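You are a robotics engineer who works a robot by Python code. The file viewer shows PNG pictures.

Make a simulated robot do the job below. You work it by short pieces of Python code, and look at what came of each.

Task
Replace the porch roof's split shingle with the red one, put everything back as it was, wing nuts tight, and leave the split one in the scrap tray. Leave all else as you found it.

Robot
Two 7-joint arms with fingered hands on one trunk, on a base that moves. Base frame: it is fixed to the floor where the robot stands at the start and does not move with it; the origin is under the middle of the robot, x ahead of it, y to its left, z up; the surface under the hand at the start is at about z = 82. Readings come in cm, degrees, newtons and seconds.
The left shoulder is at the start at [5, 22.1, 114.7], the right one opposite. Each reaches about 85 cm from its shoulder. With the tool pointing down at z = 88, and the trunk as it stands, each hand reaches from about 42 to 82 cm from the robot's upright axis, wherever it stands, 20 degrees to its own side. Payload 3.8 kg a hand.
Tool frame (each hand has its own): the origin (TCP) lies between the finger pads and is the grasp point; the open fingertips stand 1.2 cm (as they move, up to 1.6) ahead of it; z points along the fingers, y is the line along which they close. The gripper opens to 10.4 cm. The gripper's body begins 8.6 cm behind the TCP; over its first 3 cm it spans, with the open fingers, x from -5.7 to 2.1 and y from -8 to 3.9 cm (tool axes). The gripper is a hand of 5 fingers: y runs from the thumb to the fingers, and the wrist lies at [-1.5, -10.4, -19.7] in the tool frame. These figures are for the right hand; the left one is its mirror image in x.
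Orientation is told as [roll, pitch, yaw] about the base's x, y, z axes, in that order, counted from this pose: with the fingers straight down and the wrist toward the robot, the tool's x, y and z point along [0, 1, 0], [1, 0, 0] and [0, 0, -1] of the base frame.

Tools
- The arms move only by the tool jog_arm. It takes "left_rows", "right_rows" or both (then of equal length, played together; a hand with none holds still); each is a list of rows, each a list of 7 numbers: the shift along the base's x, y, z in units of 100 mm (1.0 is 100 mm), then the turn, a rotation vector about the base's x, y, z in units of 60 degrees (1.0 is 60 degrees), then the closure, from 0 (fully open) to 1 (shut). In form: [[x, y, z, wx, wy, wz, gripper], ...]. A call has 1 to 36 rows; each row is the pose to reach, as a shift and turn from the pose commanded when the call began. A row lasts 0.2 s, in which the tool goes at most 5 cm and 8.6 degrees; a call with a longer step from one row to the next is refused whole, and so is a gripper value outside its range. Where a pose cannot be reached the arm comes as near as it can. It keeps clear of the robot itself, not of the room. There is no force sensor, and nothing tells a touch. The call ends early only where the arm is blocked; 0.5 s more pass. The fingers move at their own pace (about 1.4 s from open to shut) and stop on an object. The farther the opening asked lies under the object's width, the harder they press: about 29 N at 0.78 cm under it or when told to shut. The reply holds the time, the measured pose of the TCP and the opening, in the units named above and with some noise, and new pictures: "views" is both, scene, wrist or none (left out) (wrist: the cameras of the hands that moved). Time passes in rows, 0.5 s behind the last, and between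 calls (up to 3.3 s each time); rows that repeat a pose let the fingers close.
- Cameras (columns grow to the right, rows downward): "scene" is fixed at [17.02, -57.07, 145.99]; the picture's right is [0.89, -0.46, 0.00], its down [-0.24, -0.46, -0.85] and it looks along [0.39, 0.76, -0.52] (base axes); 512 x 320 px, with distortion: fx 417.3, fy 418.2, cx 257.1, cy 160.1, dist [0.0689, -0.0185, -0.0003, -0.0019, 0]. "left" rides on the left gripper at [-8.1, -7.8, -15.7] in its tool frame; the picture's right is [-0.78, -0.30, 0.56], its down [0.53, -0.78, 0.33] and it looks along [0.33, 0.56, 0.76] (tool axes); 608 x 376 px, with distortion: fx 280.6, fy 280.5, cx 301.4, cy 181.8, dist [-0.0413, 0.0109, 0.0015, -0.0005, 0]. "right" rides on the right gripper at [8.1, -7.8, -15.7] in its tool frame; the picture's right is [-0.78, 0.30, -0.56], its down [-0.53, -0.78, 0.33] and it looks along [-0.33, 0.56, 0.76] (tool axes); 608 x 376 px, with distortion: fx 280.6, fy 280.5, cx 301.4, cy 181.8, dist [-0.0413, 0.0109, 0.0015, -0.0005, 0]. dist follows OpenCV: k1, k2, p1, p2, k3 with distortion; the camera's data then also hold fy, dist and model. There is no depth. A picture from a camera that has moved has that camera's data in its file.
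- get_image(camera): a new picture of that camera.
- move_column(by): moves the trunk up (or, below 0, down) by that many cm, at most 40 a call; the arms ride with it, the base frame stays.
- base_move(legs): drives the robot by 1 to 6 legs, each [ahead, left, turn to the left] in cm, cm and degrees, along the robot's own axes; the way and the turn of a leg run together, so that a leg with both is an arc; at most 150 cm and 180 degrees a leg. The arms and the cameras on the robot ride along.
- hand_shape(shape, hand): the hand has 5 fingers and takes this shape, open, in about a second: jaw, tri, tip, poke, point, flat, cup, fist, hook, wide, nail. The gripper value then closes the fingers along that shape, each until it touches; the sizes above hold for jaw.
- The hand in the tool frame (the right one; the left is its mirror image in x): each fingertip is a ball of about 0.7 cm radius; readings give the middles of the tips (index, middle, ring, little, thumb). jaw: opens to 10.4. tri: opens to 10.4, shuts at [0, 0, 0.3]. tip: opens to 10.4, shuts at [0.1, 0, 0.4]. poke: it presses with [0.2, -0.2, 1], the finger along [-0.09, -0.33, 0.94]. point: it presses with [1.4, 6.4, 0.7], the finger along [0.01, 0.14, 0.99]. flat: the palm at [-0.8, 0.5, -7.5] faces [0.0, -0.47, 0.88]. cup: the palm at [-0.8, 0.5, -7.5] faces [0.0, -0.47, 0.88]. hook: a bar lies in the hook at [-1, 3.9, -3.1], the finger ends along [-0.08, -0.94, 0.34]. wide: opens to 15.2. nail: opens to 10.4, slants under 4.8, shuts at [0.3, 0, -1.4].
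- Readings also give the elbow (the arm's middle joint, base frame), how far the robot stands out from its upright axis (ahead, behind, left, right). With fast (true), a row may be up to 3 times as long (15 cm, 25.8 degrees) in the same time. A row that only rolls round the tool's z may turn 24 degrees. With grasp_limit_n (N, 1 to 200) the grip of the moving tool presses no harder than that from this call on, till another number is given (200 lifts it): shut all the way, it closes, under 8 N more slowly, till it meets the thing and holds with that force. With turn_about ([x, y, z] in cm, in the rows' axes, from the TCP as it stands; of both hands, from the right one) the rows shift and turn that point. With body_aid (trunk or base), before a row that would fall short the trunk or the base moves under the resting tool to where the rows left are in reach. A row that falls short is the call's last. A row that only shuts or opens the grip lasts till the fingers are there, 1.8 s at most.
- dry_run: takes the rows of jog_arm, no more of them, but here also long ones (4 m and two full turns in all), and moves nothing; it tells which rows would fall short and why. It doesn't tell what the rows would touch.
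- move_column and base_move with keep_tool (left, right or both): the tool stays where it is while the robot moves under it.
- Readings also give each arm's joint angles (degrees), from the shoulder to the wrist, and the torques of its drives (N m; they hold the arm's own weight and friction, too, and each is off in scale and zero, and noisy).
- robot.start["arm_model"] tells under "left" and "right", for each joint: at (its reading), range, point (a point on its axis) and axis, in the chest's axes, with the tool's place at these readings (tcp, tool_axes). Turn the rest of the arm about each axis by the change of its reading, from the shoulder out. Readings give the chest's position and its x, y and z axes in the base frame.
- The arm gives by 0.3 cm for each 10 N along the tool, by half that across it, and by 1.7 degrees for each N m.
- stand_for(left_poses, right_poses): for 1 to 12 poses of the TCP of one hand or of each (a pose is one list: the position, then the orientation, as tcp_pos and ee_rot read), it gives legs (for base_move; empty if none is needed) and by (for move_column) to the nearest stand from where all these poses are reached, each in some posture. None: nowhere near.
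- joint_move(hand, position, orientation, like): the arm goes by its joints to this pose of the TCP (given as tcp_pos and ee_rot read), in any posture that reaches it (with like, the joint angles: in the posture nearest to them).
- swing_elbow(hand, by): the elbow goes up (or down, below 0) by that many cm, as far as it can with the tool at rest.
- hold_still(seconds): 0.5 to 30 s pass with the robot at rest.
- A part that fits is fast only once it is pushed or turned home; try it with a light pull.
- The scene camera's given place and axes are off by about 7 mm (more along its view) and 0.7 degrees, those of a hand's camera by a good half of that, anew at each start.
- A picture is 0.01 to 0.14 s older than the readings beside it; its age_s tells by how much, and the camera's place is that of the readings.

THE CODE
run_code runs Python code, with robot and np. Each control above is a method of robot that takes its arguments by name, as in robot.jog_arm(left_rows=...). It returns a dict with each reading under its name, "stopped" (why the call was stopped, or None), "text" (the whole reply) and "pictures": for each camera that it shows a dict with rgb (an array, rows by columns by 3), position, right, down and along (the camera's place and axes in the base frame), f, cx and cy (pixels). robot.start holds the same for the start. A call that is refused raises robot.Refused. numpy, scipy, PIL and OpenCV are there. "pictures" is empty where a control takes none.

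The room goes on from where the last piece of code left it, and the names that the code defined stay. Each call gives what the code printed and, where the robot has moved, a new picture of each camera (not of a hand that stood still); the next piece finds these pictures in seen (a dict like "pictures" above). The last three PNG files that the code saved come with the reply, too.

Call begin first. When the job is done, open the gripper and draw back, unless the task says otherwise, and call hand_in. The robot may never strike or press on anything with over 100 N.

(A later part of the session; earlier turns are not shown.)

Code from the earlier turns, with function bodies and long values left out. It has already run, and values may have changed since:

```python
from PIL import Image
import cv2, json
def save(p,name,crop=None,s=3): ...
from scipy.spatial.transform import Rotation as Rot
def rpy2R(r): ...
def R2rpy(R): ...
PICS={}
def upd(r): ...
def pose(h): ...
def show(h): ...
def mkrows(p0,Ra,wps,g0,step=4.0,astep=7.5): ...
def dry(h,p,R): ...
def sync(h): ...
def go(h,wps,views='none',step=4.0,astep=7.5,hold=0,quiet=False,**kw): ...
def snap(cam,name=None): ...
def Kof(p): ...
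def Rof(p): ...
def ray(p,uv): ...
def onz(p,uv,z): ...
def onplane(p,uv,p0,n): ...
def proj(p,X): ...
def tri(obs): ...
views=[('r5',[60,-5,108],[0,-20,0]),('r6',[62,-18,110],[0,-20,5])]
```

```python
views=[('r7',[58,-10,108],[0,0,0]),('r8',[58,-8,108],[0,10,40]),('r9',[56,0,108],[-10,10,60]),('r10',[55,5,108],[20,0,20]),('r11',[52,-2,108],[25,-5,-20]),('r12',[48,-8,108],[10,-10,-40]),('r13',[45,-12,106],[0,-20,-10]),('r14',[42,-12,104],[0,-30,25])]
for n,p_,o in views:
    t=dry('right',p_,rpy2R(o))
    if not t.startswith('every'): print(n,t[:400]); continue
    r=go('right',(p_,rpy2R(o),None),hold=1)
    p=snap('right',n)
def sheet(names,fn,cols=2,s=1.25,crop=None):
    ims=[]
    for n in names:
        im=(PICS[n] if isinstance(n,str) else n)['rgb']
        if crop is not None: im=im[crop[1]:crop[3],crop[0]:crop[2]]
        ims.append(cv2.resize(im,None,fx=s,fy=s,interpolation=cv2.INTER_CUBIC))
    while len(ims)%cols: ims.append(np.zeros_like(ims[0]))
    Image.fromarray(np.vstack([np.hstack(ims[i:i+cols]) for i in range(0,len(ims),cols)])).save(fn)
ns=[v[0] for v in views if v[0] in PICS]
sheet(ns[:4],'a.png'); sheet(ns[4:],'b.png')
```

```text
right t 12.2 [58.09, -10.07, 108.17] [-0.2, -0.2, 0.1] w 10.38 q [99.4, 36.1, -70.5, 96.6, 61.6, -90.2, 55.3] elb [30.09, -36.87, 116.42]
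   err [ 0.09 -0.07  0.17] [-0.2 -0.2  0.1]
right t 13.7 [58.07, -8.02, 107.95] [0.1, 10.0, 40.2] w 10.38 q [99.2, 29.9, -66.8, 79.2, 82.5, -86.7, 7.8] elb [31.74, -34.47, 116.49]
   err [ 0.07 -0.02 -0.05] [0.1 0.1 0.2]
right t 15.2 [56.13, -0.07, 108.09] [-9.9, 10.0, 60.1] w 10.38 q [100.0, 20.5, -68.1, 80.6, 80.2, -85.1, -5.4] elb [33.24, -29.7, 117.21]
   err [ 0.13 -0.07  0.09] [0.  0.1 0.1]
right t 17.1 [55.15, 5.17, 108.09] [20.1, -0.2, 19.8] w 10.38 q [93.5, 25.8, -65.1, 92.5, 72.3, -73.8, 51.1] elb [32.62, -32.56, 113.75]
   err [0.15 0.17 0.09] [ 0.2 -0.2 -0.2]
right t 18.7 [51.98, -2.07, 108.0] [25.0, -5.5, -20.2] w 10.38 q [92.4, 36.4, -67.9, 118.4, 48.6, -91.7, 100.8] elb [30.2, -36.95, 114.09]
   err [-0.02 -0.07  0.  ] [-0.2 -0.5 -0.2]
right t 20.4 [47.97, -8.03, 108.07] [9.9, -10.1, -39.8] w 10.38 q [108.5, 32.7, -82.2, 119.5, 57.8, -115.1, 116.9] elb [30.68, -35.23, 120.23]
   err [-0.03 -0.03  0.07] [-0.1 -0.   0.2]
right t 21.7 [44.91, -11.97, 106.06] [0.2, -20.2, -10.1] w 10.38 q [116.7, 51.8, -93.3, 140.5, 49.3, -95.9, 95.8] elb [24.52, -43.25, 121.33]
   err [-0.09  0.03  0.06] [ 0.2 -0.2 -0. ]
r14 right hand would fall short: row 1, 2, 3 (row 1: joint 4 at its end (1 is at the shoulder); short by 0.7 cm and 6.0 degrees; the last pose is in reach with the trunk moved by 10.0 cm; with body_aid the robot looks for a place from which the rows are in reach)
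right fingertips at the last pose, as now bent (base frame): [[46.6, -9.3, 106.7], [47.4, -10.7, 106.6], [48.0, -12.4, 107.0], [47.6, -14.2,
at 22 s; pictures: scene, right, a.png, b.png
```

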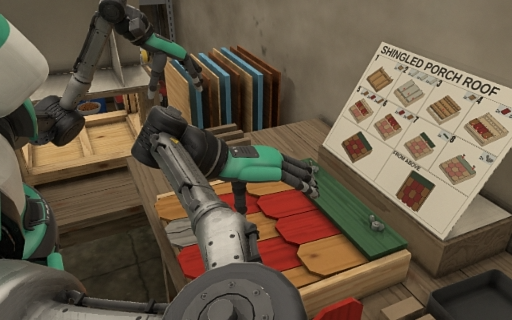

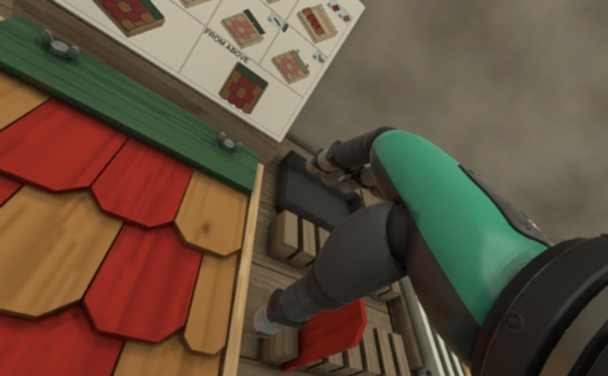

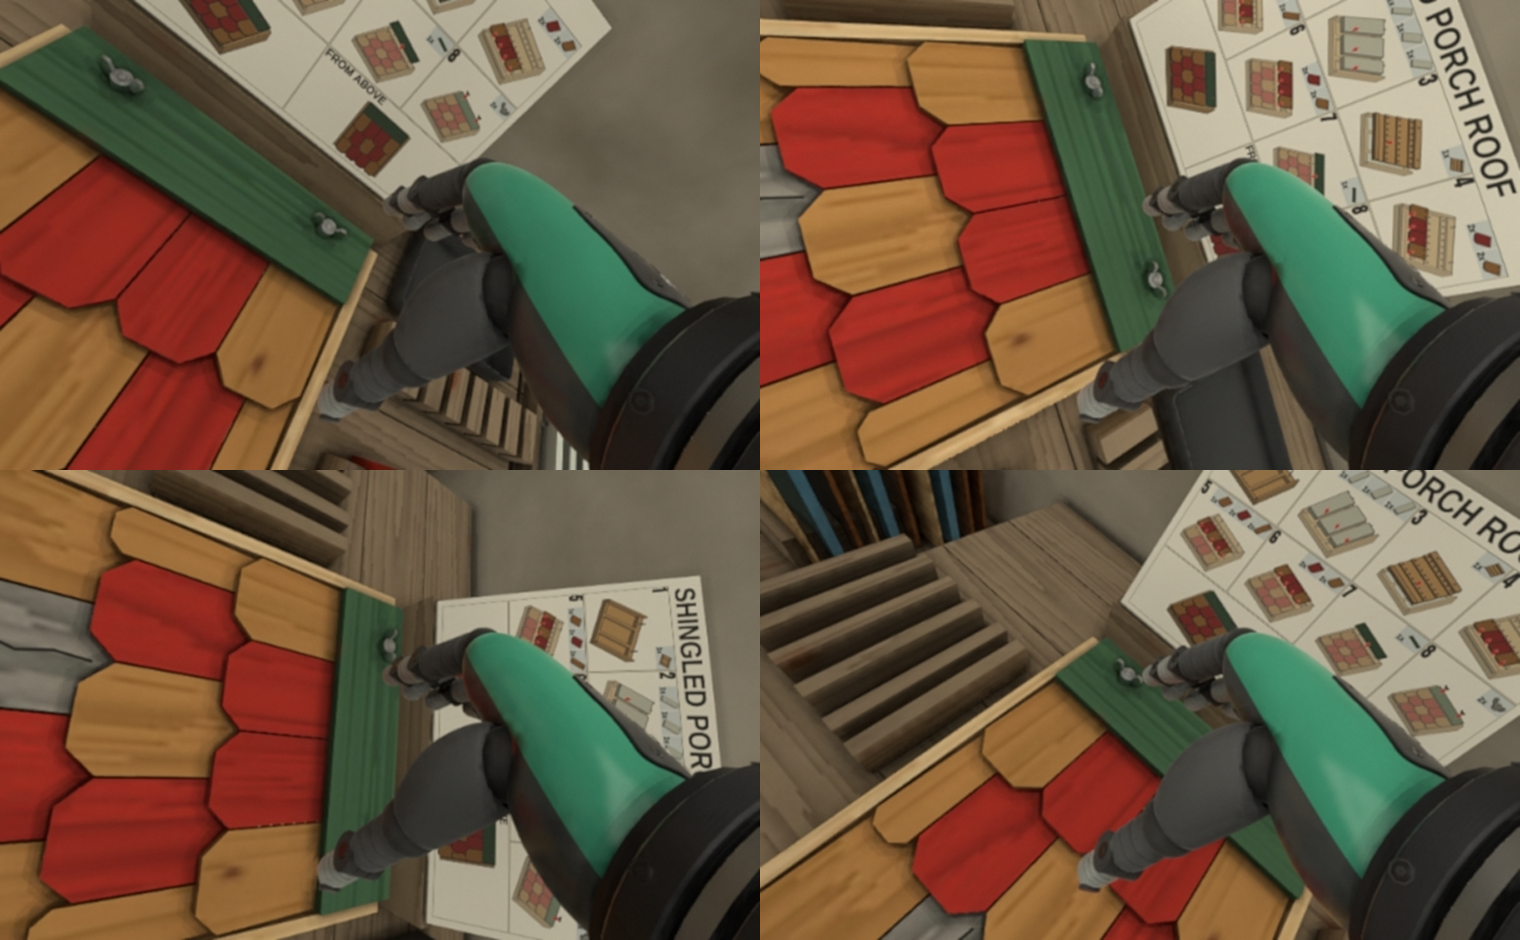

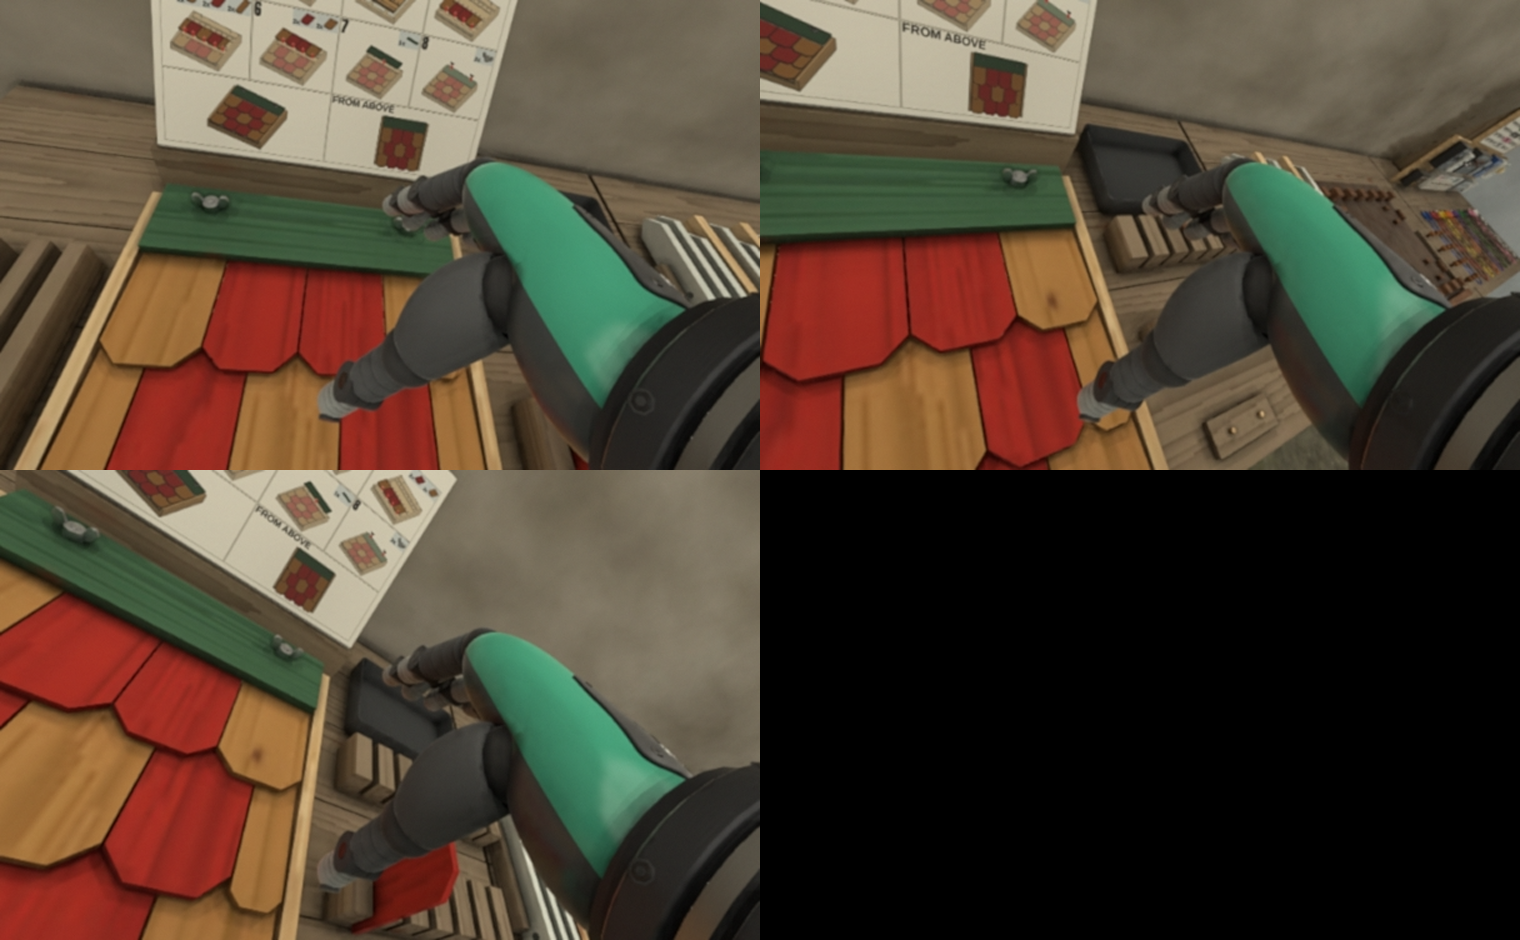

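```python
from scipy.optimize import least_squares
from scipy.sparse import lil_matrix
TR,_=tri([('r6',(381,71)),('r7',(611/1.25,28/1.25)),('r13',(366,0))][:2]); print(TR,_)
BR=np.array([78.32,-20.62,91.86]);BL=np.array([79.17,20.87,92.58])
def handmask(cam):
    m=np.ones((376,608),np.uint8)
    poly=np.array([(300,150),(345,130),(385,118),(440,130),(500,185),(555,232),(608,228),(608,376),(462,376),(420,310),(395,288),(340,318),(300,338),(255,345),(245,315),(285,280),(320,235),(340,205),(305,180)],np.int32)
    if cam=='left': poly=np.array([(603-x if x<608 else 0,y) for x,y in poly],np.int32)
    cv2.fillPoly(m,[poly],0); return m
def ortho(p,O,U,V,nu,nv,res,mask=None):
    uu,vv=np.meshgrid(np.arange(nu)*res,np.arange(nv)*res)
    X=np.array(O)+uu[...,None]*np.array(U)+vv[...,None]*np.array(V)
    Xc=(X-p['position'])@Rof(p)
    z=Xc[...,2];x=Xc[...,0]/z;y=Xc[...,1]/z;r2=x*x+y*y
    k1,k2,p1,p2,k3=p['dist'];f=1+k1*r2+k2*r2*r2
    xd=x*f+2*p1*x*y+p2*(r2+2*x*x);yd=y*f+p1*(r2+2*y*y)+2*p2*x*y
    mx=(xd*p['f']+p['cx']).astype(np.float32);my=(yd*p['fy']+p['cy']).astype(np.float32)
    bad=(z<1)|(r2>3); mx[bad]=-100;my[bad]=-100
    im=cv2.remap(p['rgb'],mx,my,cv2.INTER_CUBIC)
    if mask is None: mask=np.ones(p['rgb'].shape[:2],np.uint8)
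    return im,cv2.remap(mask,mx,my,cv2.INTER_NEAREST)
def collect(names,planes,cams,win=14,srch=14,thr=0.85):
    tracks=[]
    for (O,U,V,nu,nv,res) in planes:
        O,U,V=map(np.array,(O,U,V))
        ors={}
        for n in names:
            im,m=ortho(cams[n],O,U,V,nu,nv,res,handmask(cams[n].get('cam','right')) if cams[n].get('cam')!='scene' else None)
            g=im.astype(np.float32)
            ors[n]=(g,cv2.erode(m,np.ones((2*win+3,2*win+3),np.uint8),borderValue=0))
        done=np.zeros((nv,nu),np.uint8)
        for ref in sorted(names,key=lambda n:-ors[n][1].sum()):
            g,m=ors[ref]
            mm=((m>0)&(done==0)).astype(np.uint8); mm[:win+srch+1]=0;mm[-win-srch-1:]=0;mm[:,:win+srch+1]=0;mm[:,-win-srch-1:]=0
            ev=cv2.cornerMinEigenVal(cv2.GaussianBlur(g[...,1],(0,0),1.5),11)
            pts=cv2.goodFeaturesToTrack(cv2.GaussianBlur(g[...,1],(0,0),1.5),150,0.03,14,mask=mm,blockSize=11)
            if pts is None: continue
            for (u,v) in pts[:,0].astype(int):
                if ev[v,u]<1.0: continue
                T=g[v-win:v+win+1,u-win:u+win+1];obs=[]
                for n in names:
                    g2,m2=ors[n]
                    if not m2[v,u]: continue
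                    S=g2[v-win-srch:v+win+srch+1,u-win-srch:u+win+srch+1]
                    c=cv2.matchTemplate(S,T,cv2.TM_CCOEFF_NORMED)
                    j,i=np.unravel_index(c.argmax(),c.shape)
                    if c[j,i]<thr or min(i,j)==0 or max(i,j)==2*srch: continue
                    dx=0.5*(c[j,i-1]-c[j,i+1])/(c[j,i-1]-2*c[j,i]+c[j,i+1]);dy=0.5*(c[j-1,i]-c[j+1,i])/(c[j-1,i]-2*c[j,i]+c[j+1,i])
                    X=O+U*(u+i-srch+dx)*res+V*(v+j-srch+dy)*res
                    obs.append((n,proj(cams[n],X)[0]))
                if len(obs)>=4:
                    tracks.append((O+U*u*res+V*v*res,obs)); cv2.circle(done,(int(u),int(v)),14,1,-1)
    return tracks
Us=(BR-BL)/np.linalg.norm(BR-BL); Vs=(BR-TR); Vs-=Us*(Vs@Us); Hs=np.linalg.norm(Vs); Vs/=Hs
planes=[(BL-Vs*Hs,Us,Vs,420,int(Hs*10),0.1),([74,23,90.0],[0,-1,0],[-1,0,0],440,440,0.1)]
names=['right0']+['r%d'%i for i in range(1,14)]
for n in names: PICS[n]['cam']='right'
tracks=collect(names,planes,PICS)
print(len(tracks),sum(len(t[1]) for t in tracks))
```

```text
[ 92.05 -20.94 117.84] [0.04, 0.04]
code8:33: RuntimeWarning: overflow encountered in scalar negative
  for ref in sorted(names,key=lambda n:-ors[n][1].sum()):
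227 1419
at 22 s; pictures: none, as the robot has not moved
```

```python
def corr(p,c,extra=None):
    q=dict(p); R=Rof(p); pos=np.array(p['position'],float)+R@c[:3]; R=R@Rot.from_rotvec(np.radians(c[3:6])).as_matrix()
    if extra is not None:
        pos=pos+extra[:3]; R=Rot.from_rotvec(np.radians(extra[3:])).as_matrix()@R
    q['position']=pos;q['right'],q['down'],q['along']=R.T; return q
def fproj(pos,R,p,X):
    Xc=(X-pos)@R;x=Xc[:,0]/Xc[:,2];y=Xc[:,1]/Xc[:,2];r2=x*x+y*y
    k1,k2,p1,p2,k3=p['dist'];f=1+k1*r2+k2*r2*r2
    return np.c_[(x*f+2*p1*x*y+p2*(r2+2*x*x))*p['f']+p['cx'],(y*f+p1*(r2+2*y*y)+2*p2*x*y)*p['fy']+p['cy']]
def BA(names,tracks,sp=0.05,sa=0.08,verbose=True):
    cams=['right','left','scene']
    N=len(names);M=len(tracks)
    ob={n:([],[]) for n in names}
    for j,(X,o) in enumerate(tracks):
        for n,uv in o: ob[n][0].append(j);ob[n][1].append(uv)
    ob={n:(np.array(a,int),np.array(b).reshape(-1,2)) for n,(a,b) in ob.items()}
    def f(x):
        X=x[18+6*N:].reshape(-1,3);out=[]
        for i,n in enumerate(names):
            k=cams.index(PICS[n]['cam'])
            q=corr(PICS[n],x[6*k:6*k+6],x[18+6*i:24+6*i])
            out.append(((fproj(q['position'],np.array([q['right'],q['down'],q['along']]).T,q,X[ob[n][0]])-ob[n][1])/0.3).ravel())
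        out.append(x[:18]/np.array([.4,.4,.4,.4,.4,.4]*2+[1,1,1,1,1,1])); out.append((x[18:18+6*N].reshape(-1,6)/np.array([sp]*3+[sa]*3)).ravel())
        return np.concatenate(out)
    x0=np.r_[np.zeros(18+6*N),np.array([t[0] for t in tracks]).ravel()]
    m=len(f(x0));S=lil_matrix((m,len(x0)),dtype=int);r=0
    for i,n in enumerate(names):
        k=cams.index(PICS[n]['cam'])
        for j in ob[n][0]:
            S[r:r+2,6*k:6*k+6]=1;S[r:r+2,18+6*i:24+6*i]=1;S[r:r+2,18+6*N+3*j:18+6*N+3*j+3]=1;r+=2
    nobs=r
    for k in range(18+6*N): S[r,k]=1;r+=1
    from scipy.optimize._numdiff import approx_derivative,group_columns
    import scipy.sparse as sps, scipy.sparse.linalg as spl
    S=S.tocsr();grp=group_columns(S);x=x0
    for it in range(15):
        res=f(x);J=approx_derivative(f,x,method='2-point',sparsity=(S,grp),abs_step=1e-5)
        w=np.ones(m);e=np.linalg.norm(res[:nobs].reshape(-1,2),axis=1);w[:nobs]=np.repeat(1/(1+(e/(1.5 if it>3 else 8))**2),2)
        H=(J.T@sps.diags(w)@J+sps.eye(len(x))*1e-4).tocsc();x=x-spl.spsolve(H,J.T@(w*res))
    e=np.linalg.norm(f(x)[:nobs].reshape(-1,2),axis=1)*0.3
    C=np.linalg.inv(H.toarray())
    if verbose:
        print('px err median',np.median(e).round(2),'90%',np.percentile(e,90).round(2))
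        for k in range(3): print(cams[k],x[6*k:6*k+6].round(3),'+-',np.sqrt(np.diag(C)[6*k:6*k+6]).round(3))
        print('per image rms',x[18:18+6*N].reshape(-1,6).std(0).round(3))
    return {c:x[6*k:6*k+6] for k,c in enumerate(cams)},{n:x[18+6*i:24+6*i] for i,n in enumerate(names)},x[18+6*N:].reshape(-1,3)
CAL,EX,XP=BA(names,tracks)
for n in names: print(n,EX[n].round(2))
```

```text
px err median 0.13 90% 1.07
right [-0.041  0.151 -0.227 -0.023 -0.014 -0.514] +- [0.038 0.044 0.067 0.053 0.058 0.068]
left [0. 0. 0. 0. 0. 0.] +- [0.4 0.4 0.4 0.4 0.4 0.4]
scene [0. 0. 0. 0. 0. 0.] +- [1. 1. 1. 1. 1. 1.]
per image rms [0.044 0.047 0.054 0.039 0.039 0.058]
right0 [-0.03  0.07 -0.04  0.04 -0.02  0.04]
r1 [-0.05  0.01 -0.01  0.03  0.1   0.03]
r2 [ 0.03 -0.01  0.   -0.02 -0.04  0.  ]
r3 [ 0.07 -0.09 -0.02 -0.06 -0.03 -0.11]
r4 [-0.01  0.04 -0.1   0.    0.01  0.11]
r5 [-0.07  0.01  0.02  0.03  0.   -0.01]
r6 [ 0.04  0.02 -0.   -0.   -0.03 -0.09]
r7 [ 0.08 -0.01 -0.09 -0.05 -0.07  0.02]
r8 [-0.03 -0.02  0.09  0.02  0.02 -0.05]
r9 [ 0.   -0.08  0.03 -0.08 -0.02  0.02]
r10 [ 0.03  0.07  0.05  0.07 -0.01 -0.01]
r11 [-0.04  0.05 -0.04  0.01  0.04  0.08]
r12 [-0.02 -0.    0.03  0.02  0.02 -0.03]
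r13 [-0.01 -0.05  0.08  0.01 -0.02  0.05]
at 22 s; pictures: none, as the robot has not moved
```

```python
r=go('right',([50,-32,113],rpy2R([0,0,0]),None))
views=[('l1',[50,25,112],[0,10,0]),('l2',[58,14,108],[0,0,0]),('l3',[58,10,108],[0,10,-40]),('l4',[56,4,108],[10,10,-60]),('l5',[55,0,108],[-20,0,-20]),('l6',[52,5,108],[-25,-5,20]),('l7',[48,10,108],[-10,-10,40]),('l8',[52,14,106],[0,-20,10]),('l9',[60,8,108],[0,-20,0]),('l10',[50,8,112],[-15,15,0])]
for n,p_,o in views:
    t=dry('left',p_,rpy2R(o))
    if not t.startswith('every'): print(n,t[:400]); continue
    r=go('left',(p_,rpy2R(o),None),hold=1,quiet=True)
    p=snap('left',n); p['cam']='left'
ns=[v[0] for v in views if v[0] in PICS]
sheet(ns[:4],'a.png'); sheet(ns[4:],'b.png')
```

```text
right t 23.4 [50.12, -31.89, 112.95] [0.4, 0.1, 0.2] w 10.38 q [118.4, 75.3, -82.7, 109.7, 83.6, -83.1, 34.6] elb [14.44, -49.77, 118.98]
   err [ 0.12  0.11 -0.05] [0.4 0.1 0.2]
at 39 s; pictures: scene, right, left, a.png, b.png
```

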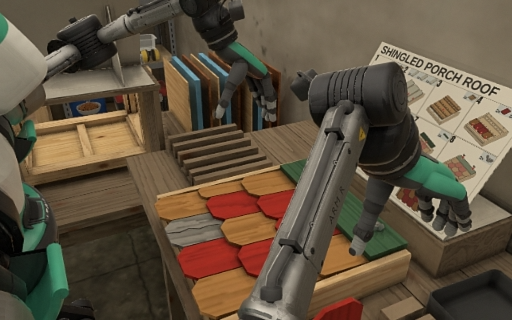

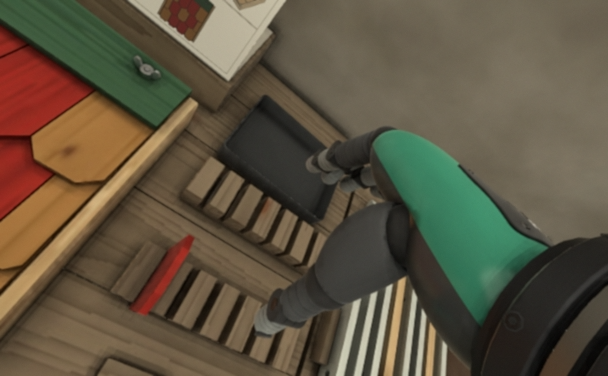

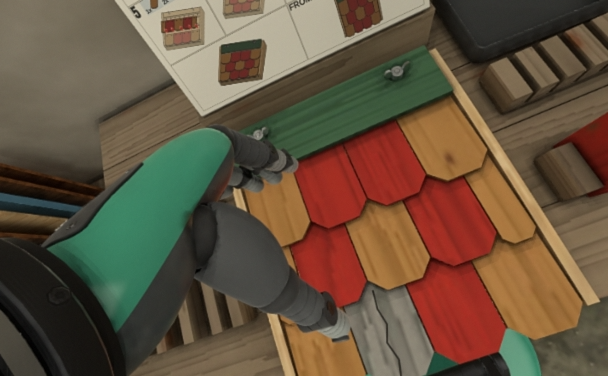

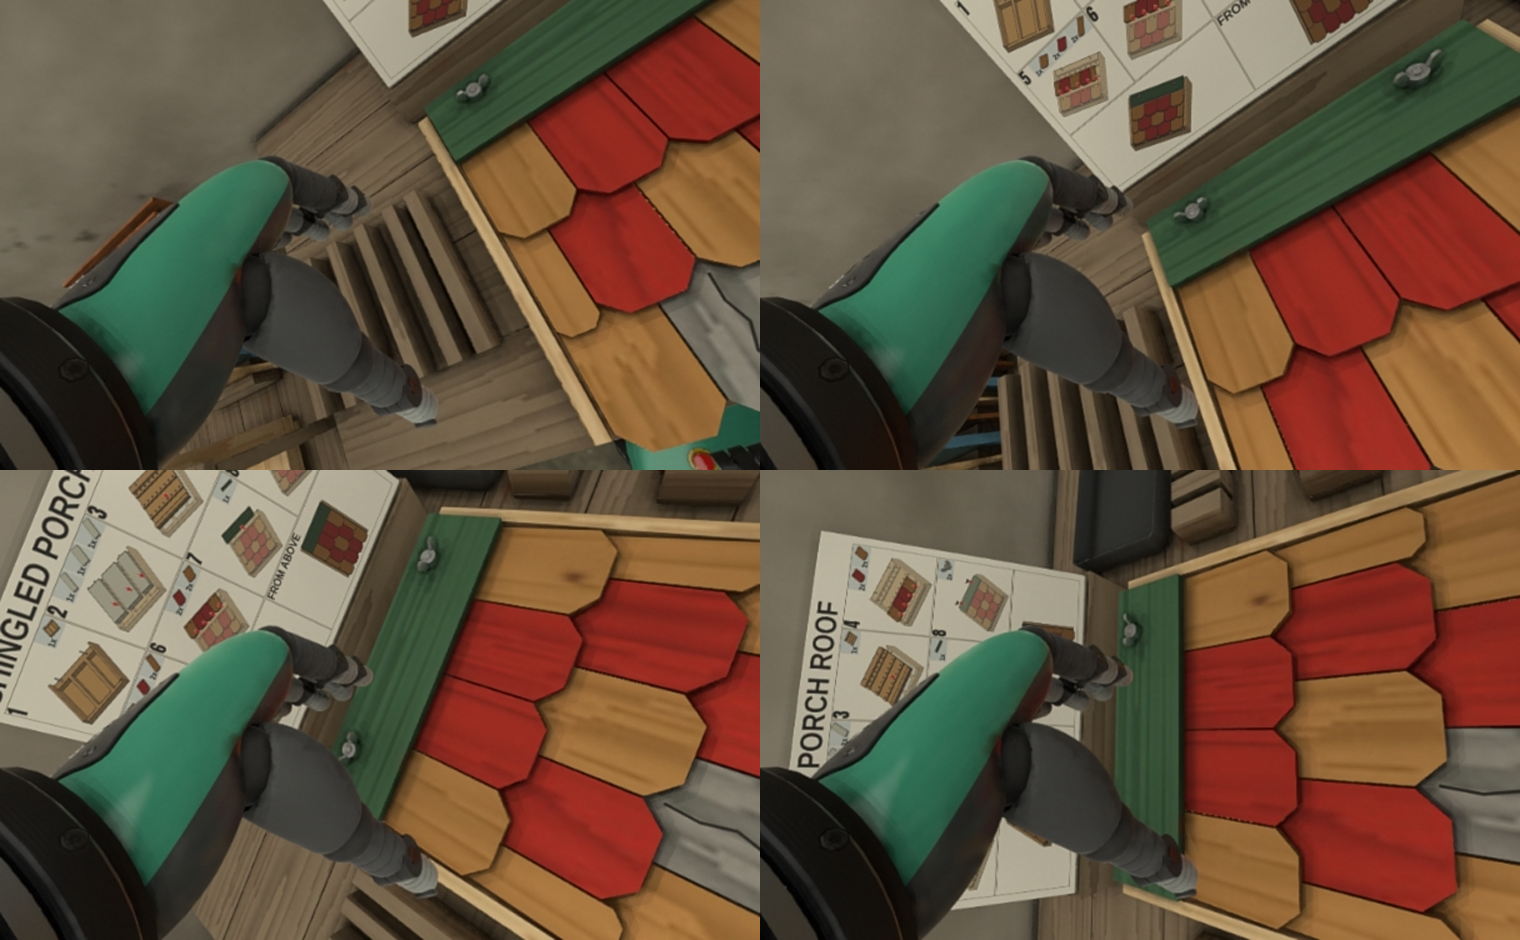

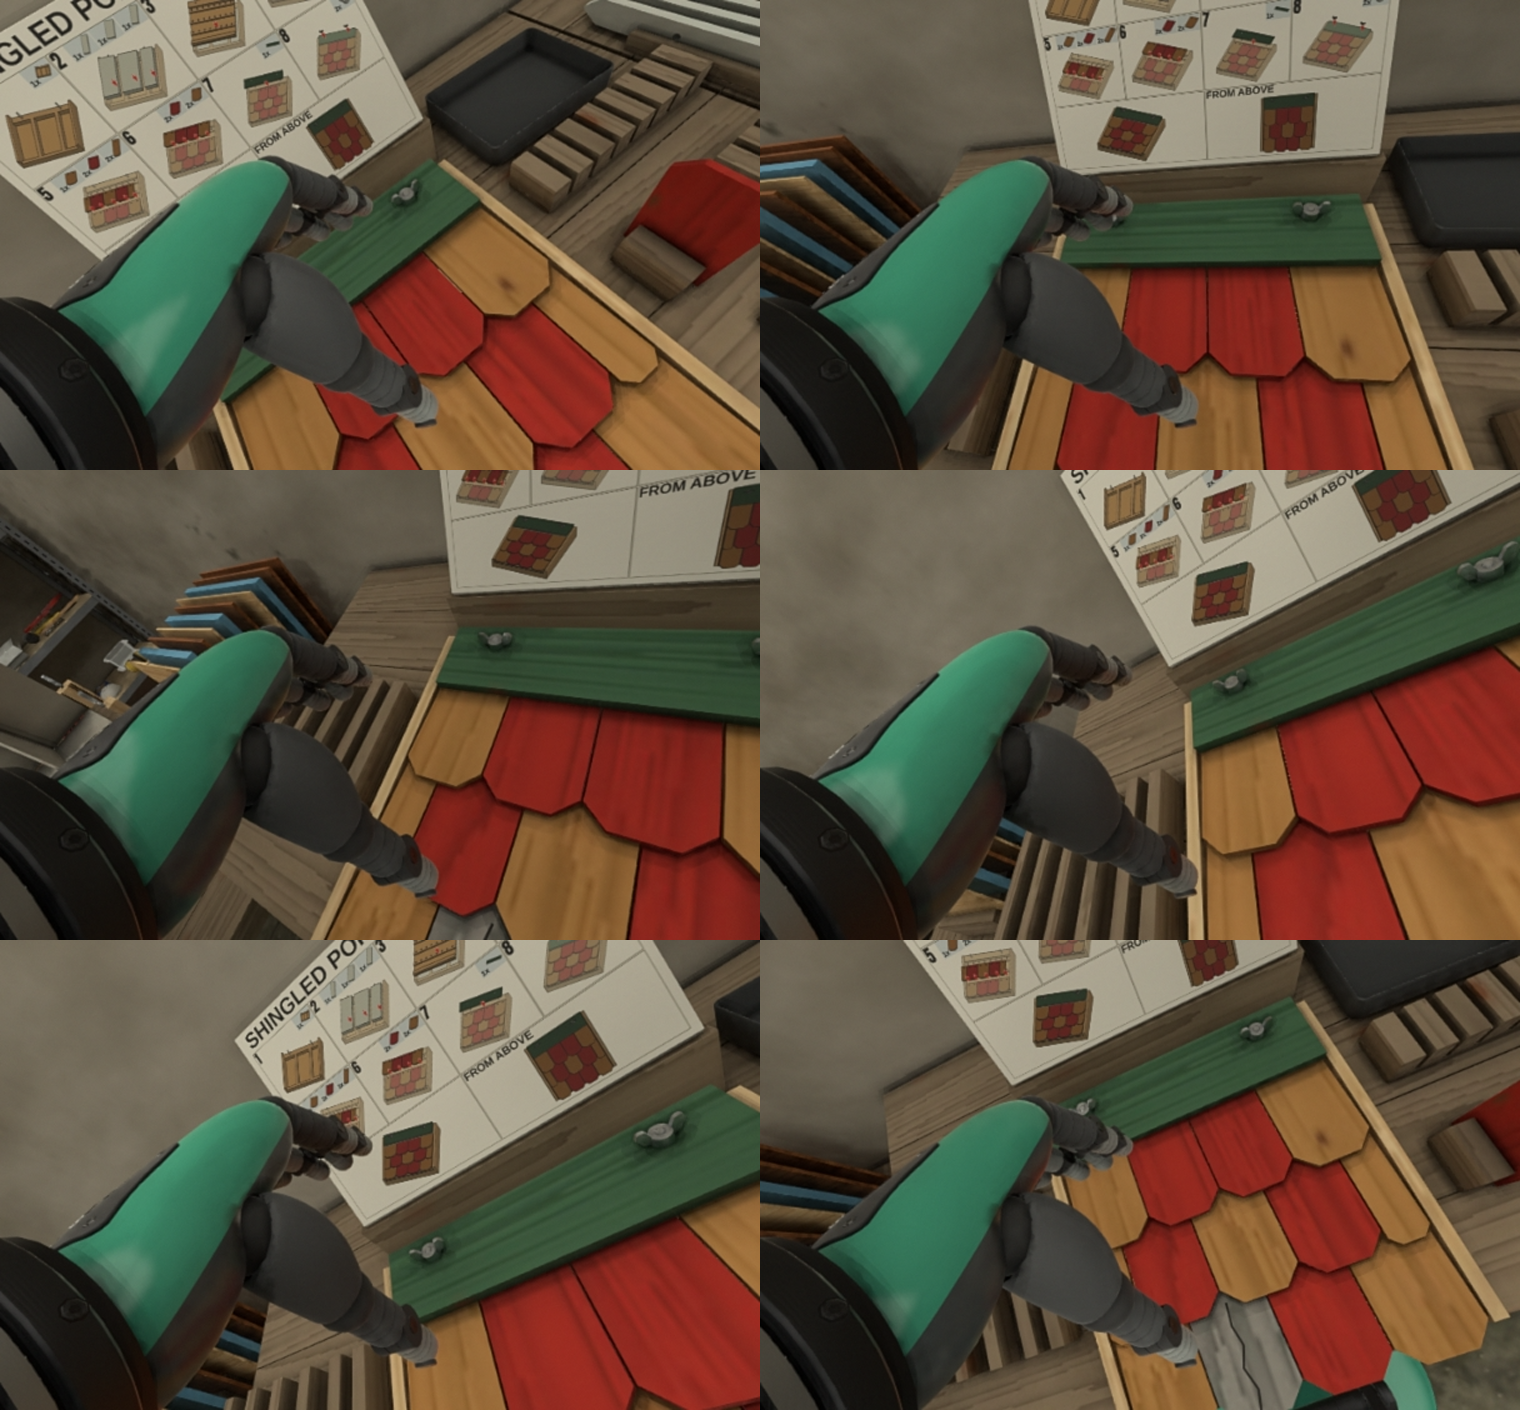

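```python
PICS['left0']['cam']='left'
for n in('scene0','s1'): PICS[n]['cam']='scene'
names=['right0','left0']+['r%d'%i for i in range(1,14)]+['l%d'%i for i in range(1,11)]
cams={n:corr(PICS[n],CAL[PICS[n]['cam']]) for n in names}
tracks=collect(names,planes,cams)
CAL,EX,XP=BA(names,tracks)
# scene: rough PnP then refine
cams={n:corr(PICS[n],CAL[PICS[n]['cam']],EX[n]) for n in names}
S0=np.array([[68.83,-11,92.3]])
c=lambda n:cams[n]
def T(obs): return tri([(cams[n],uv) for n,uv in obs])
pts={'nutR':([('r5',(921/3.5,899/3.5)),('r6',(587/3.5,794/3.5)),('r7',(329/1.25,228/1.25)),('r2',(423/2,139/2))],(376,225)),
'nutL':([('r5',(314/3.5,527/3.5)),('r7',(121/1.25,77/1.25)),('r3',(216,67)),('l2',((1193-760)/1.25,212/1.25))],(313.5,168)),
'BR':([('r2',(283,76)),('r3',(411,130)),('r6',(885/3.5,789/3.5))],(443,240)),
'BL':([('r3',(195,4)),('r4',(319,72)),('r5',(250/3.5,266/3.5))],(322.5,145)),
'frameNL':([('r4',(45.5,224)),('left0',(548,314))],(157,195))}
for k,(o,s) in pts.items(): print(k,T(o))
# heights of roof feature points
rp=XP[(XP[:,0]<74)]
import matplotlib; matplotlib.use('Agg'); import matplotlib.pyplot as plt
plt.figure(figsize=(12,5));plt.scatter(rp[:,0],rp[:,2],c=rp[:,1]);plt.ylim(87,94);plt.grid();plt.savefig('a.png');plt.close()
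```

```text
px err median 0.17 90% 1.76
right [-0.008  0.189 -0.208 -0.028 -0.048 -0.462] +- [0.031 0.031 0.047 0.044 0.043 0.053]
left [-0.029  0.183  0.129  0.093  0.075 -0.183] +- [0.033 0.032 0.048 0.047 0.044 0.054]
scene [0. 0. 0. 0. 0. 0.] +- [1. 1. 1. 1. 1. 1.]
per image rms [0.048 0.046 0.048 0.039 0.044 0.062]
nutR (array([ 70.12, -10.94,  91.39]), [0.06, 0.06, 0.07, 0.08])
nutL (array([70.98, 13.06, 91.54]), [0.04, 0.05, 0.07, 0.15])
BR (array([ 78.49, -20.78,  91.3 ]), [0.09, 0.04, 0.07])
BL (array([79.26, 21.12, 92.08]), [0.07, 0.09, 0.02])
frameNL (array([33.92, 22.35, 89.06]), [0.07, 0.07])
Traceback (most recent call last):
  File "code11", line 21, in <module>
    import matplotlib; matplotlib.use('Agg'); import matplotlib.pyplot as plt
    ^^^^^^^^^^^^^^^^^
ModuleNotFoundError: No module named 'matplotlib'
at 39 s; pictures: none, as the robot has not moved
```

```python
rp=np.array([X for X,t in zip(XP,tracks) if X[0]<74 and len(t[1])>=8])
for X in rp[np.argsort(rp[:,0])]: print(X.round(2),end=' ')
def mosaic(cl,O,U,V,nu,nv,res):
    st=[]
    for p in cl:
        im,m=ortho(p,O,U,V,nu,nv,res,handmask(p['cam']) if p['cam']!='scene' else None)
        m=cv2.erode(m,np.ones((5,5),np.uint8))
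        f=im.astype(np.float32);f[m==0]=np.nan;st.append(f)
    import warnings
    with warnings.catch_warnings():
        warnings.simplefilter('ignore'); return np.nan_to_num(np.nanmedian(np.array(st),0)).astype(np.uint8)
def grid(im,x0,y0,res,stepc=2,lab=2):
    im=im.copy();H,W=im.shape[:2];ov=im.copy()
    for x in np.arange(np.floor(x0/stepc)*stepc,x0-H*res,-stepc):
        v=int(round((x0-x)/res));cv2.line(ov,(0,v),(W,v),(255,255,255),1)
    for y in np.arange(np.floor(y0/stepc)*stepc,y0-W*res,-stepc):
        u=int(round((y0-y)/res));cv2.line(ov,(u,0),(u,H),(255,255,255),1)
    im=cv2.addWeighted(ov,0.25,im,0.75,0)
    for x in np.arange(np.floor(x0/lab)*lab,x0-H*res,-lab):
        v=int(round((x0-x)/res));cv2.putText(im,'%g'%x,(2,v+4),0,0.45,(0,255,255),1)
    for y in np.arange(np.floor(y0/lab)*lab,y0-W*res,-lab):
        u=int(round((y0-y)/res));cv2.putText(im,'%g'%y,(u-10,12),0,0.45,(0,255,255),1)
    return im
def top(cl,x0,x1,y0,y1,z,res=0.05,fn='a.png',stepc=2,lab=2):
    if not isinstance(cl,list): cl=[cl]
    im=mosaic(cl,[x1,y1,z],[0,-1,0],[-1,0,0],int((y1-y0)/res),int((x1-x0)/res),res)
    im=grid(im,x1,y1,res,stepc,lab)
    if fn: Image.fromarray(im).save(fn)
    return im
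top([cams[n] for n in names],28,80,-24,26,89.5,0.045)
```

```text
[41.89 -4.4  89.52] [42.33  6.31 89.04] [42.39 -5.85 89.09] [ 42.48 -10.77  89.41] [43.67  6.9  89.41] [44.   -2.18 89.43] [44.29  5.59 89.49] [46.2  -1.02 89.26] [46.74  6.43 89.6 ] [46.88 15.64 88.98] [ 47.87 -16.16  89.44] [48.15 20.24 89.17] [48.42  0.58 89.15] [48.44 15.71 89.4 ] [48.88  6.52 89.27] [49.8  -2.57 88.98] [49.99  9.44 89.09] [ 49.99 -12.18  88.82] [50.05  1.96 89.05] [ 50.49 -16.77  88.96] [ 50.7  -13.67  89.28] [50.78  4.54 89.07] [51.3  16.21 89.05] [51.33  0.73 89.07] [51.33 -3.58 89.15] [51.47  8.76 89.09] [ 51.54 -11.59  89.16] [51.72 -1.92 89.13] [51.9   3.18 89.21] [52.01 17.98 89.2 ] [52.01  5.82 89.09] [ 52.19 -13.98  89.48] [52.4  -9.23 89.45] [52.43 -7.24 89.4 ] [52.48 -4.99 89.46] [52.61  1.46 89.22] [52.65 15.29 89.11] [52.66 19.84 89.15] [ 52.81 -17.37  89.11] [52.85  8.62 89.48] [53.1  -0.35 89.31] [53.22 11.66 89.48] [ 53.24 -15.9   89.29] [53.27 13.03 89.57] [53.29 -1.77 89.09] [53.48 17.83 89.47] [53.83 14.86 89.14] [53.87 16.71 89.45] [ 54.11 -11.06  89.44] [54.29  1.89 89.41] [54.3  -7.11 89.46] [54.34  9.25 89.47] [54.44 10.54 89.48] [54.91 19.63 89.19] [ 55.49 -17.84  88.82] [ 55.53 -11.17  89.41] [56.35 20.07 89.27] [56.96  1.72 89.88] [56.97 -7.17 89.47] [57.15 10.82 89.62] [ 57.21 -17.17  89.14] [57.99 19.93 88.99] [ 58.68 -16.6   89.  ] [58.92 10.69 89.23] [59.29 -7.32 89.19] [59.59  1.64 89.09] [59.72 13.3  89.18] [59.89 19.84 89.17] [ 60.21 -16.33  89.13] [60.4  10.57 89.22] [60.99 -7.56 88.96] [61.19  1.73 89.04] [61.55 19.67 89.06] [ 61.87 -10.73  88.89] [ 61.9  -14.82  88.86] [ 61.98 -10.03  88.9 ] [62.1  -8.59 88.86] [ 62.35 -16.18  89.08] [62.62  3.02 88.97] [ 62.75 -17.73  89.02] [62.83  8.39 88.98] [ 6.284e+01 -5.000e-02  8.885e+01] [62.91 13.35 89.  ]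 [62.99 16.94 88.96] [63.27  9.95 88.95] [63.58 -8.07 88.95] [63.61  1.47 88.96] [ 63.62 -12.83  90.04] [63.96 18.83 89.1 ] [ 63.99 -16.31  89.25] [64.18 11.   88.97] [64.22 13.86 89.02] [64.24 16.08 89.02] [ 64.29 -17.87  89.19] [64.53 20.56 89.18] [64.63 10.01 89.13] [65.47 19.13 89.34] [ 66.26 -17.33  89.05] [67.42 18.96 89.88] [ 68.19 -12.34  90.47] [ 68.32 -16.48  89.69] [ 68.35 -10.26  90.29] [ 68.63 -13.42  90.39] [69.12 13.49 91.25] [69.5  11.65 90.61] [ 69.52 -10.92  91.33] [69.57 10.61 90.4 ] [69.61 -7.07 90.29] [69.68 18.76 90.08] [69.86 -8.61 90.51] [70.17 -9.69 91.55] [70.19 15.35 91.12] [70.31 -1.56 90.29] [ 71.95 -18.3   89.13]
at 39 s; pictures: a.png
```

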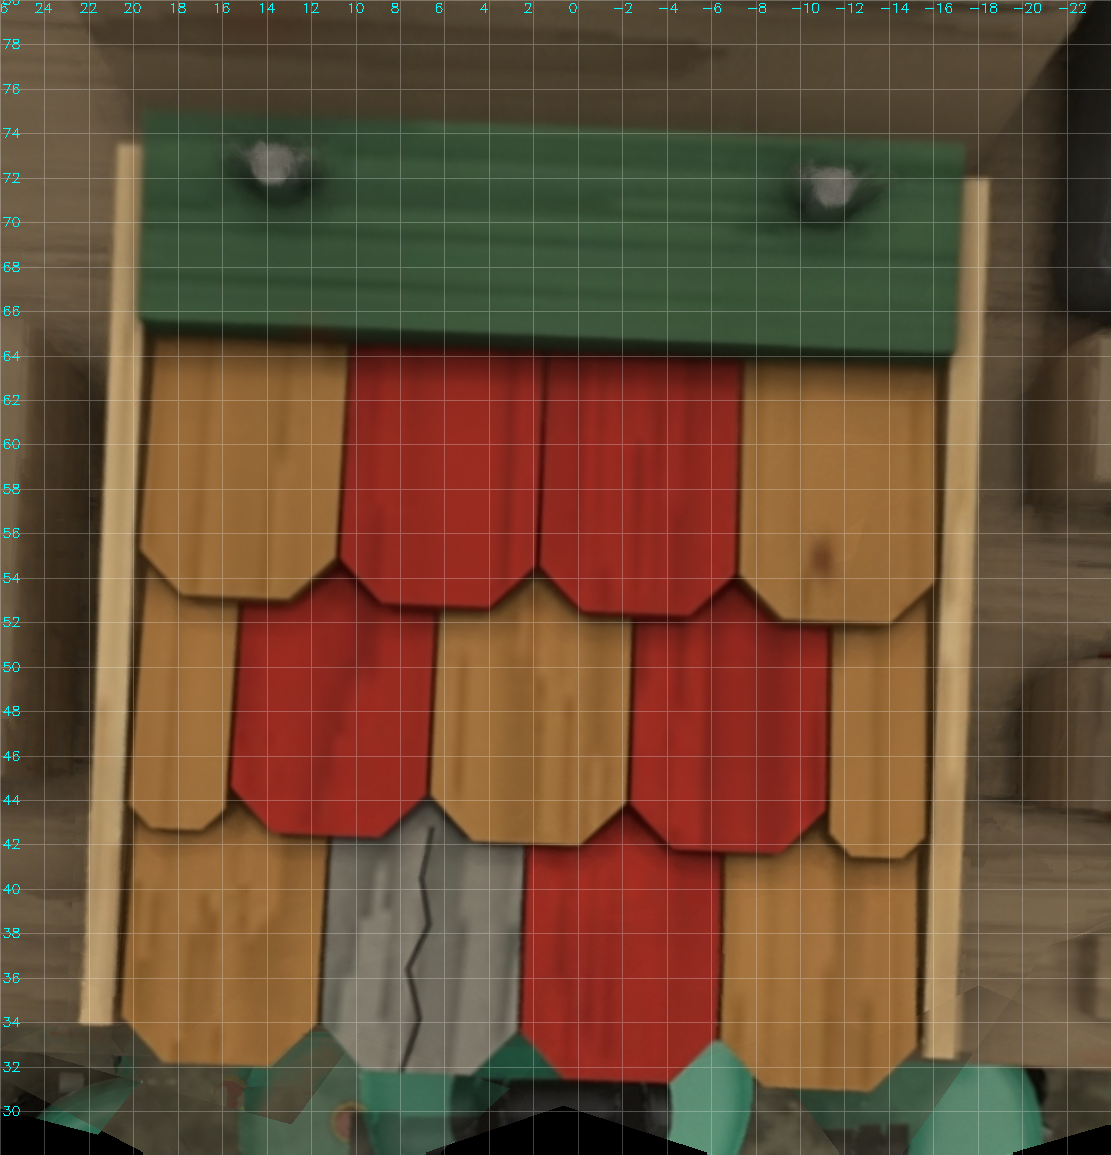

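```python
r=go('left',([52,25,112],rpy2R([0,0,0]),None),quiet=True)
def C(n):
    p=PICS[n] if isinstance(n,str) else n
    return corr(p,CAL[p['cam']],EX.get(n) if isinstance(n,str) else None)
_snap=snap
def snap(cam,name=None):
    p=_snap(cam,name); p['cam']=cam; return p
def T(obs): return tri([(C(n),uv) for n,uv in obs])
views=[('q1',[52,-25,110],[0,15,0]),('q2',[46,-22,106],[0,10,-10]),('q3',[52,-40,110],[15,15,0]),('q4',[48,-50,108],[25,10,10]),('q5',[62,-42,110],[15,15,0]),('q6',[50,-15,104],[-20,10,-10])]
for n,p_,o in views:
    t=dry('right',p_,rpy2R(o))
    if not t.startswith('every'): print(n,t[:400]); continue
    r=go('right',(p_,rpy2R(o),None),hold=1,quiet=True)
    p=snap('right',n)
ns=[v[0] for v in views if v[0] in PICS]
sheet(ns,'b.png')
```

```text
at 50 s; pictures: scene, right, left, b.png
```

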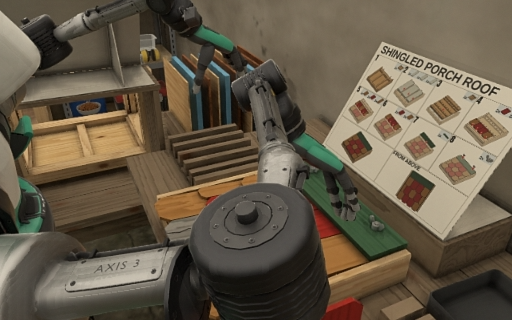

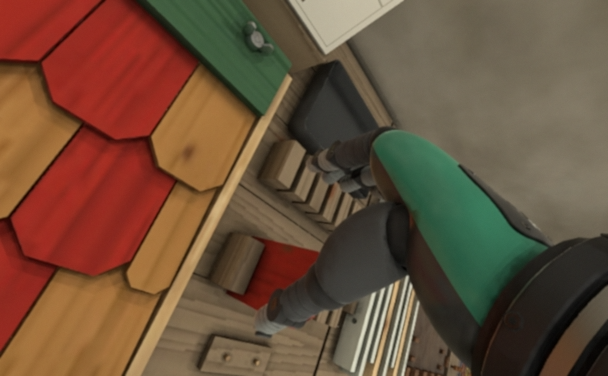

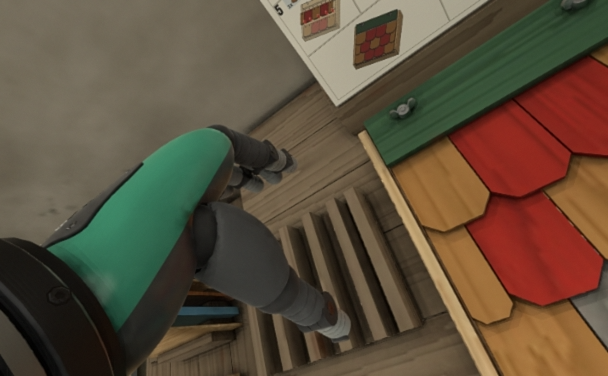

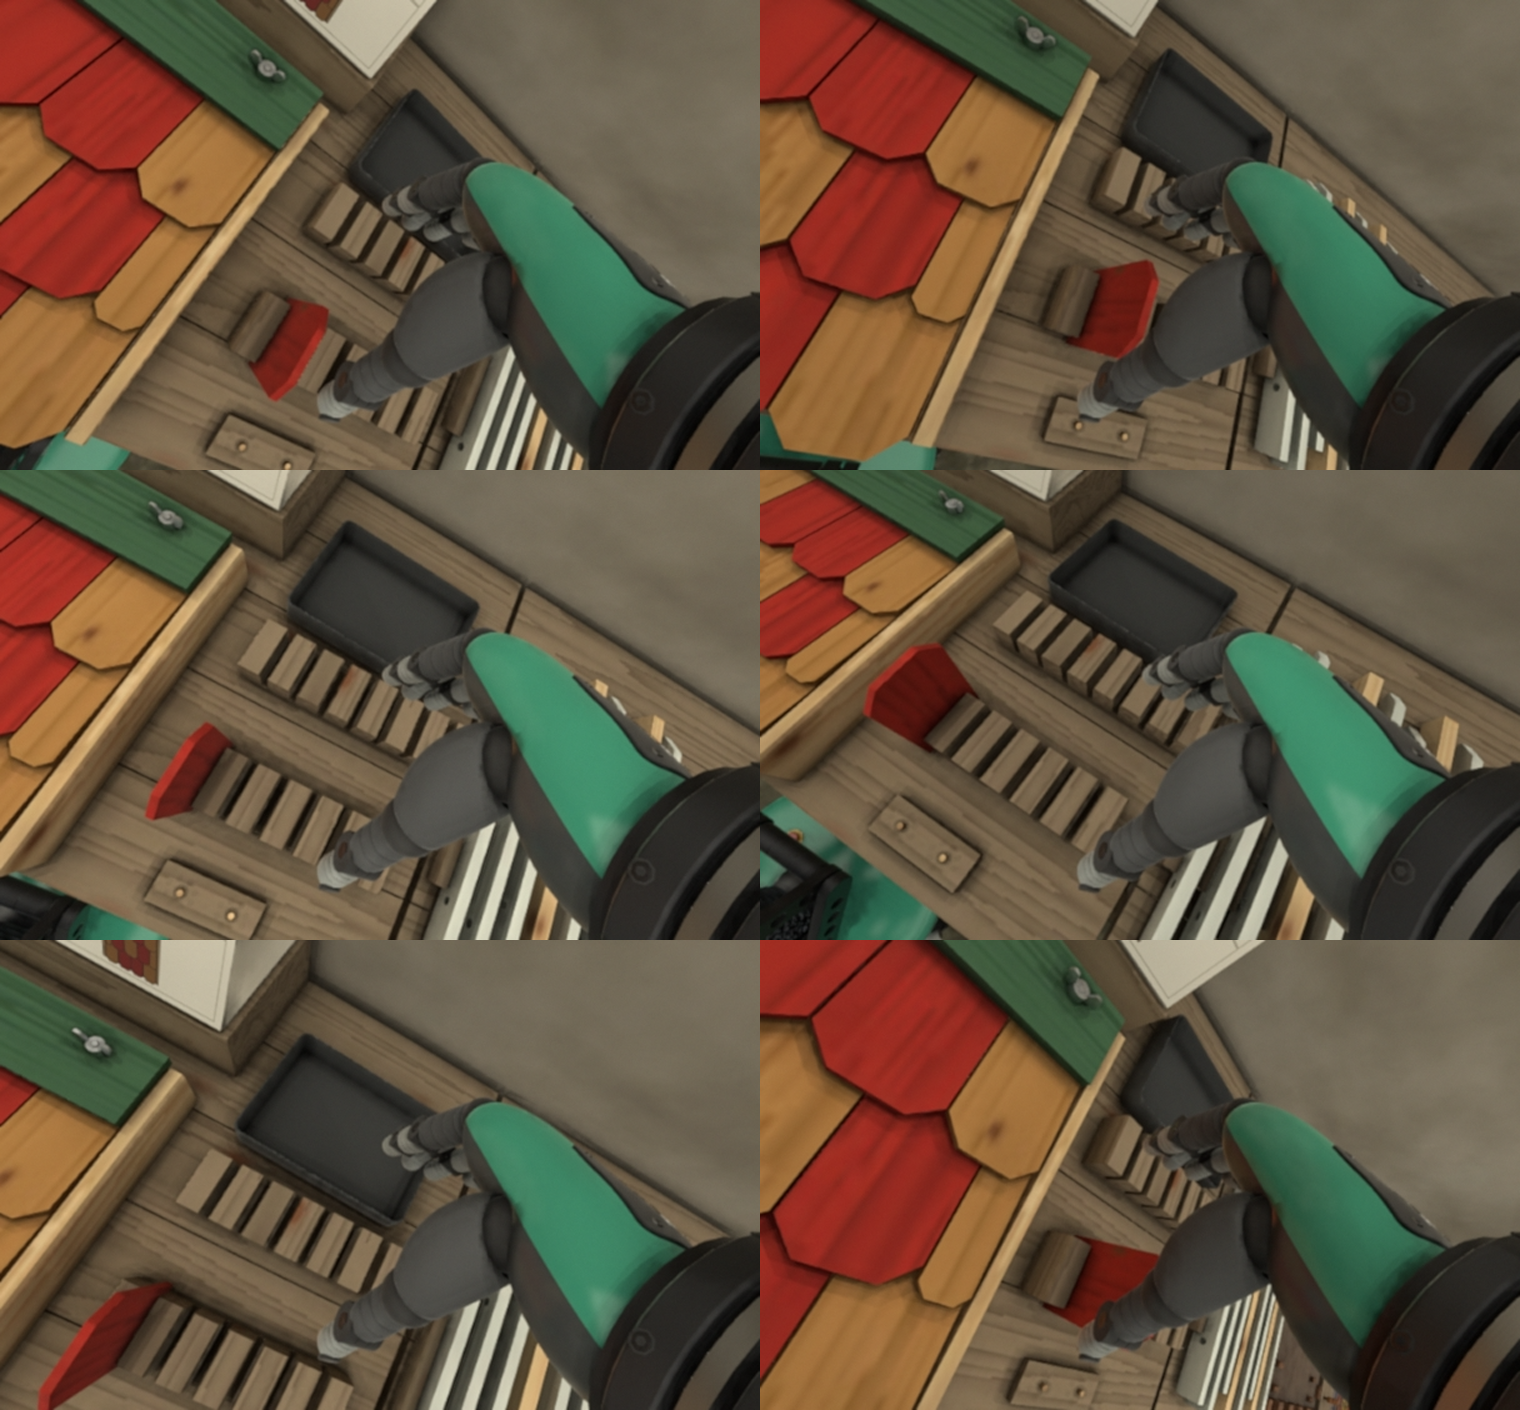

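```python
def sp(i,x,y,cols=2): return ((x-760*(i%cols))/1.25,(y-470*(i//cols))/1.25)
print('peg1',T([('q1',sp(0,242,446)),('q2',sp(1,1080,426)),('q3',sp(2,180,892)),('q4',sp(3,901,826)),('r1',(45.5,338))]))
print('peg2',T([('q2',sp(1,1124,436)),('q3',sp(2,231,915)),('q4',sp(3,942,858)),('r1',(95.5,357))]))
print('board c',T([('q1',sp(0,228,412)),('q3',sp(2,169,860)),('q4',sp(3,899,793)),('r1',(37,307))]))
print('rackB c',T([('q1',sp(0,342,183)),('q3',sp(2,269,618)),('q5',sp(4,213,1150)),('r1',(159,117))]))
print('rackA c',T([('q3',sp(2,324,795)),('q4',sp(3,1063,752)),('r1',(192,254))]))
print('tray c',T([('q1',sp(0,414,89)),('q3',sp(2,346,521)),('q5',sp(4,303,1034)),('r1',(224,64))]))
print('table',T([('q3',sp(2,524,585)),('q4',sp(3,1291,589)),('q5',sp(4,502,1098))]))
cl=[C(n) for n in ['q1','q2','q3','q4','q5','r1','r2']]
top(cl,28,90,-62,-16,86.0,0.055,'a.png')
top(cl,28,90,-62,-16,82.0,0.055,'b.png')
ims=[]
for n in ['q2','q4','r3','l5']:
    im,m=ortho(C(n),[40,-27.3,100],[1,0,0],[0,0,-1],360,480,0.04); ims.append(im)
Image.fromarray(np.hstack(ims)).save('c.png')
```

```text
peg1 (array([ 34.66, -31.29,  84.  ]), [0.22, 0.21, 0.05, 0.05, 0.13])
peg2 (array([ 34.38, -37.22,  84.03]), [0.05, 0.11, 0.03, 0.06])
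board c (array([ 36.98, -28.26,  82.84]), [0.18, 0.32, 0.18, 0.03])
rackB c (array([ 66.52, -25.26,  86.66]), [0.07, 0.06, 0.16, 0.11])
rackA c (array([ 50.35, -41.41,  83.88]), [0.49, 0.39, 0.16])
tray c (array([ 86.01, -27.27,  86.44]), [0.15, 0.06, 0.12, 0.16])
table (array([ 96.08, -58.81,  82.13]), [0.42, 0.41, 0.29])
at 50 s; pictures: a.png, b.png, c.png
```

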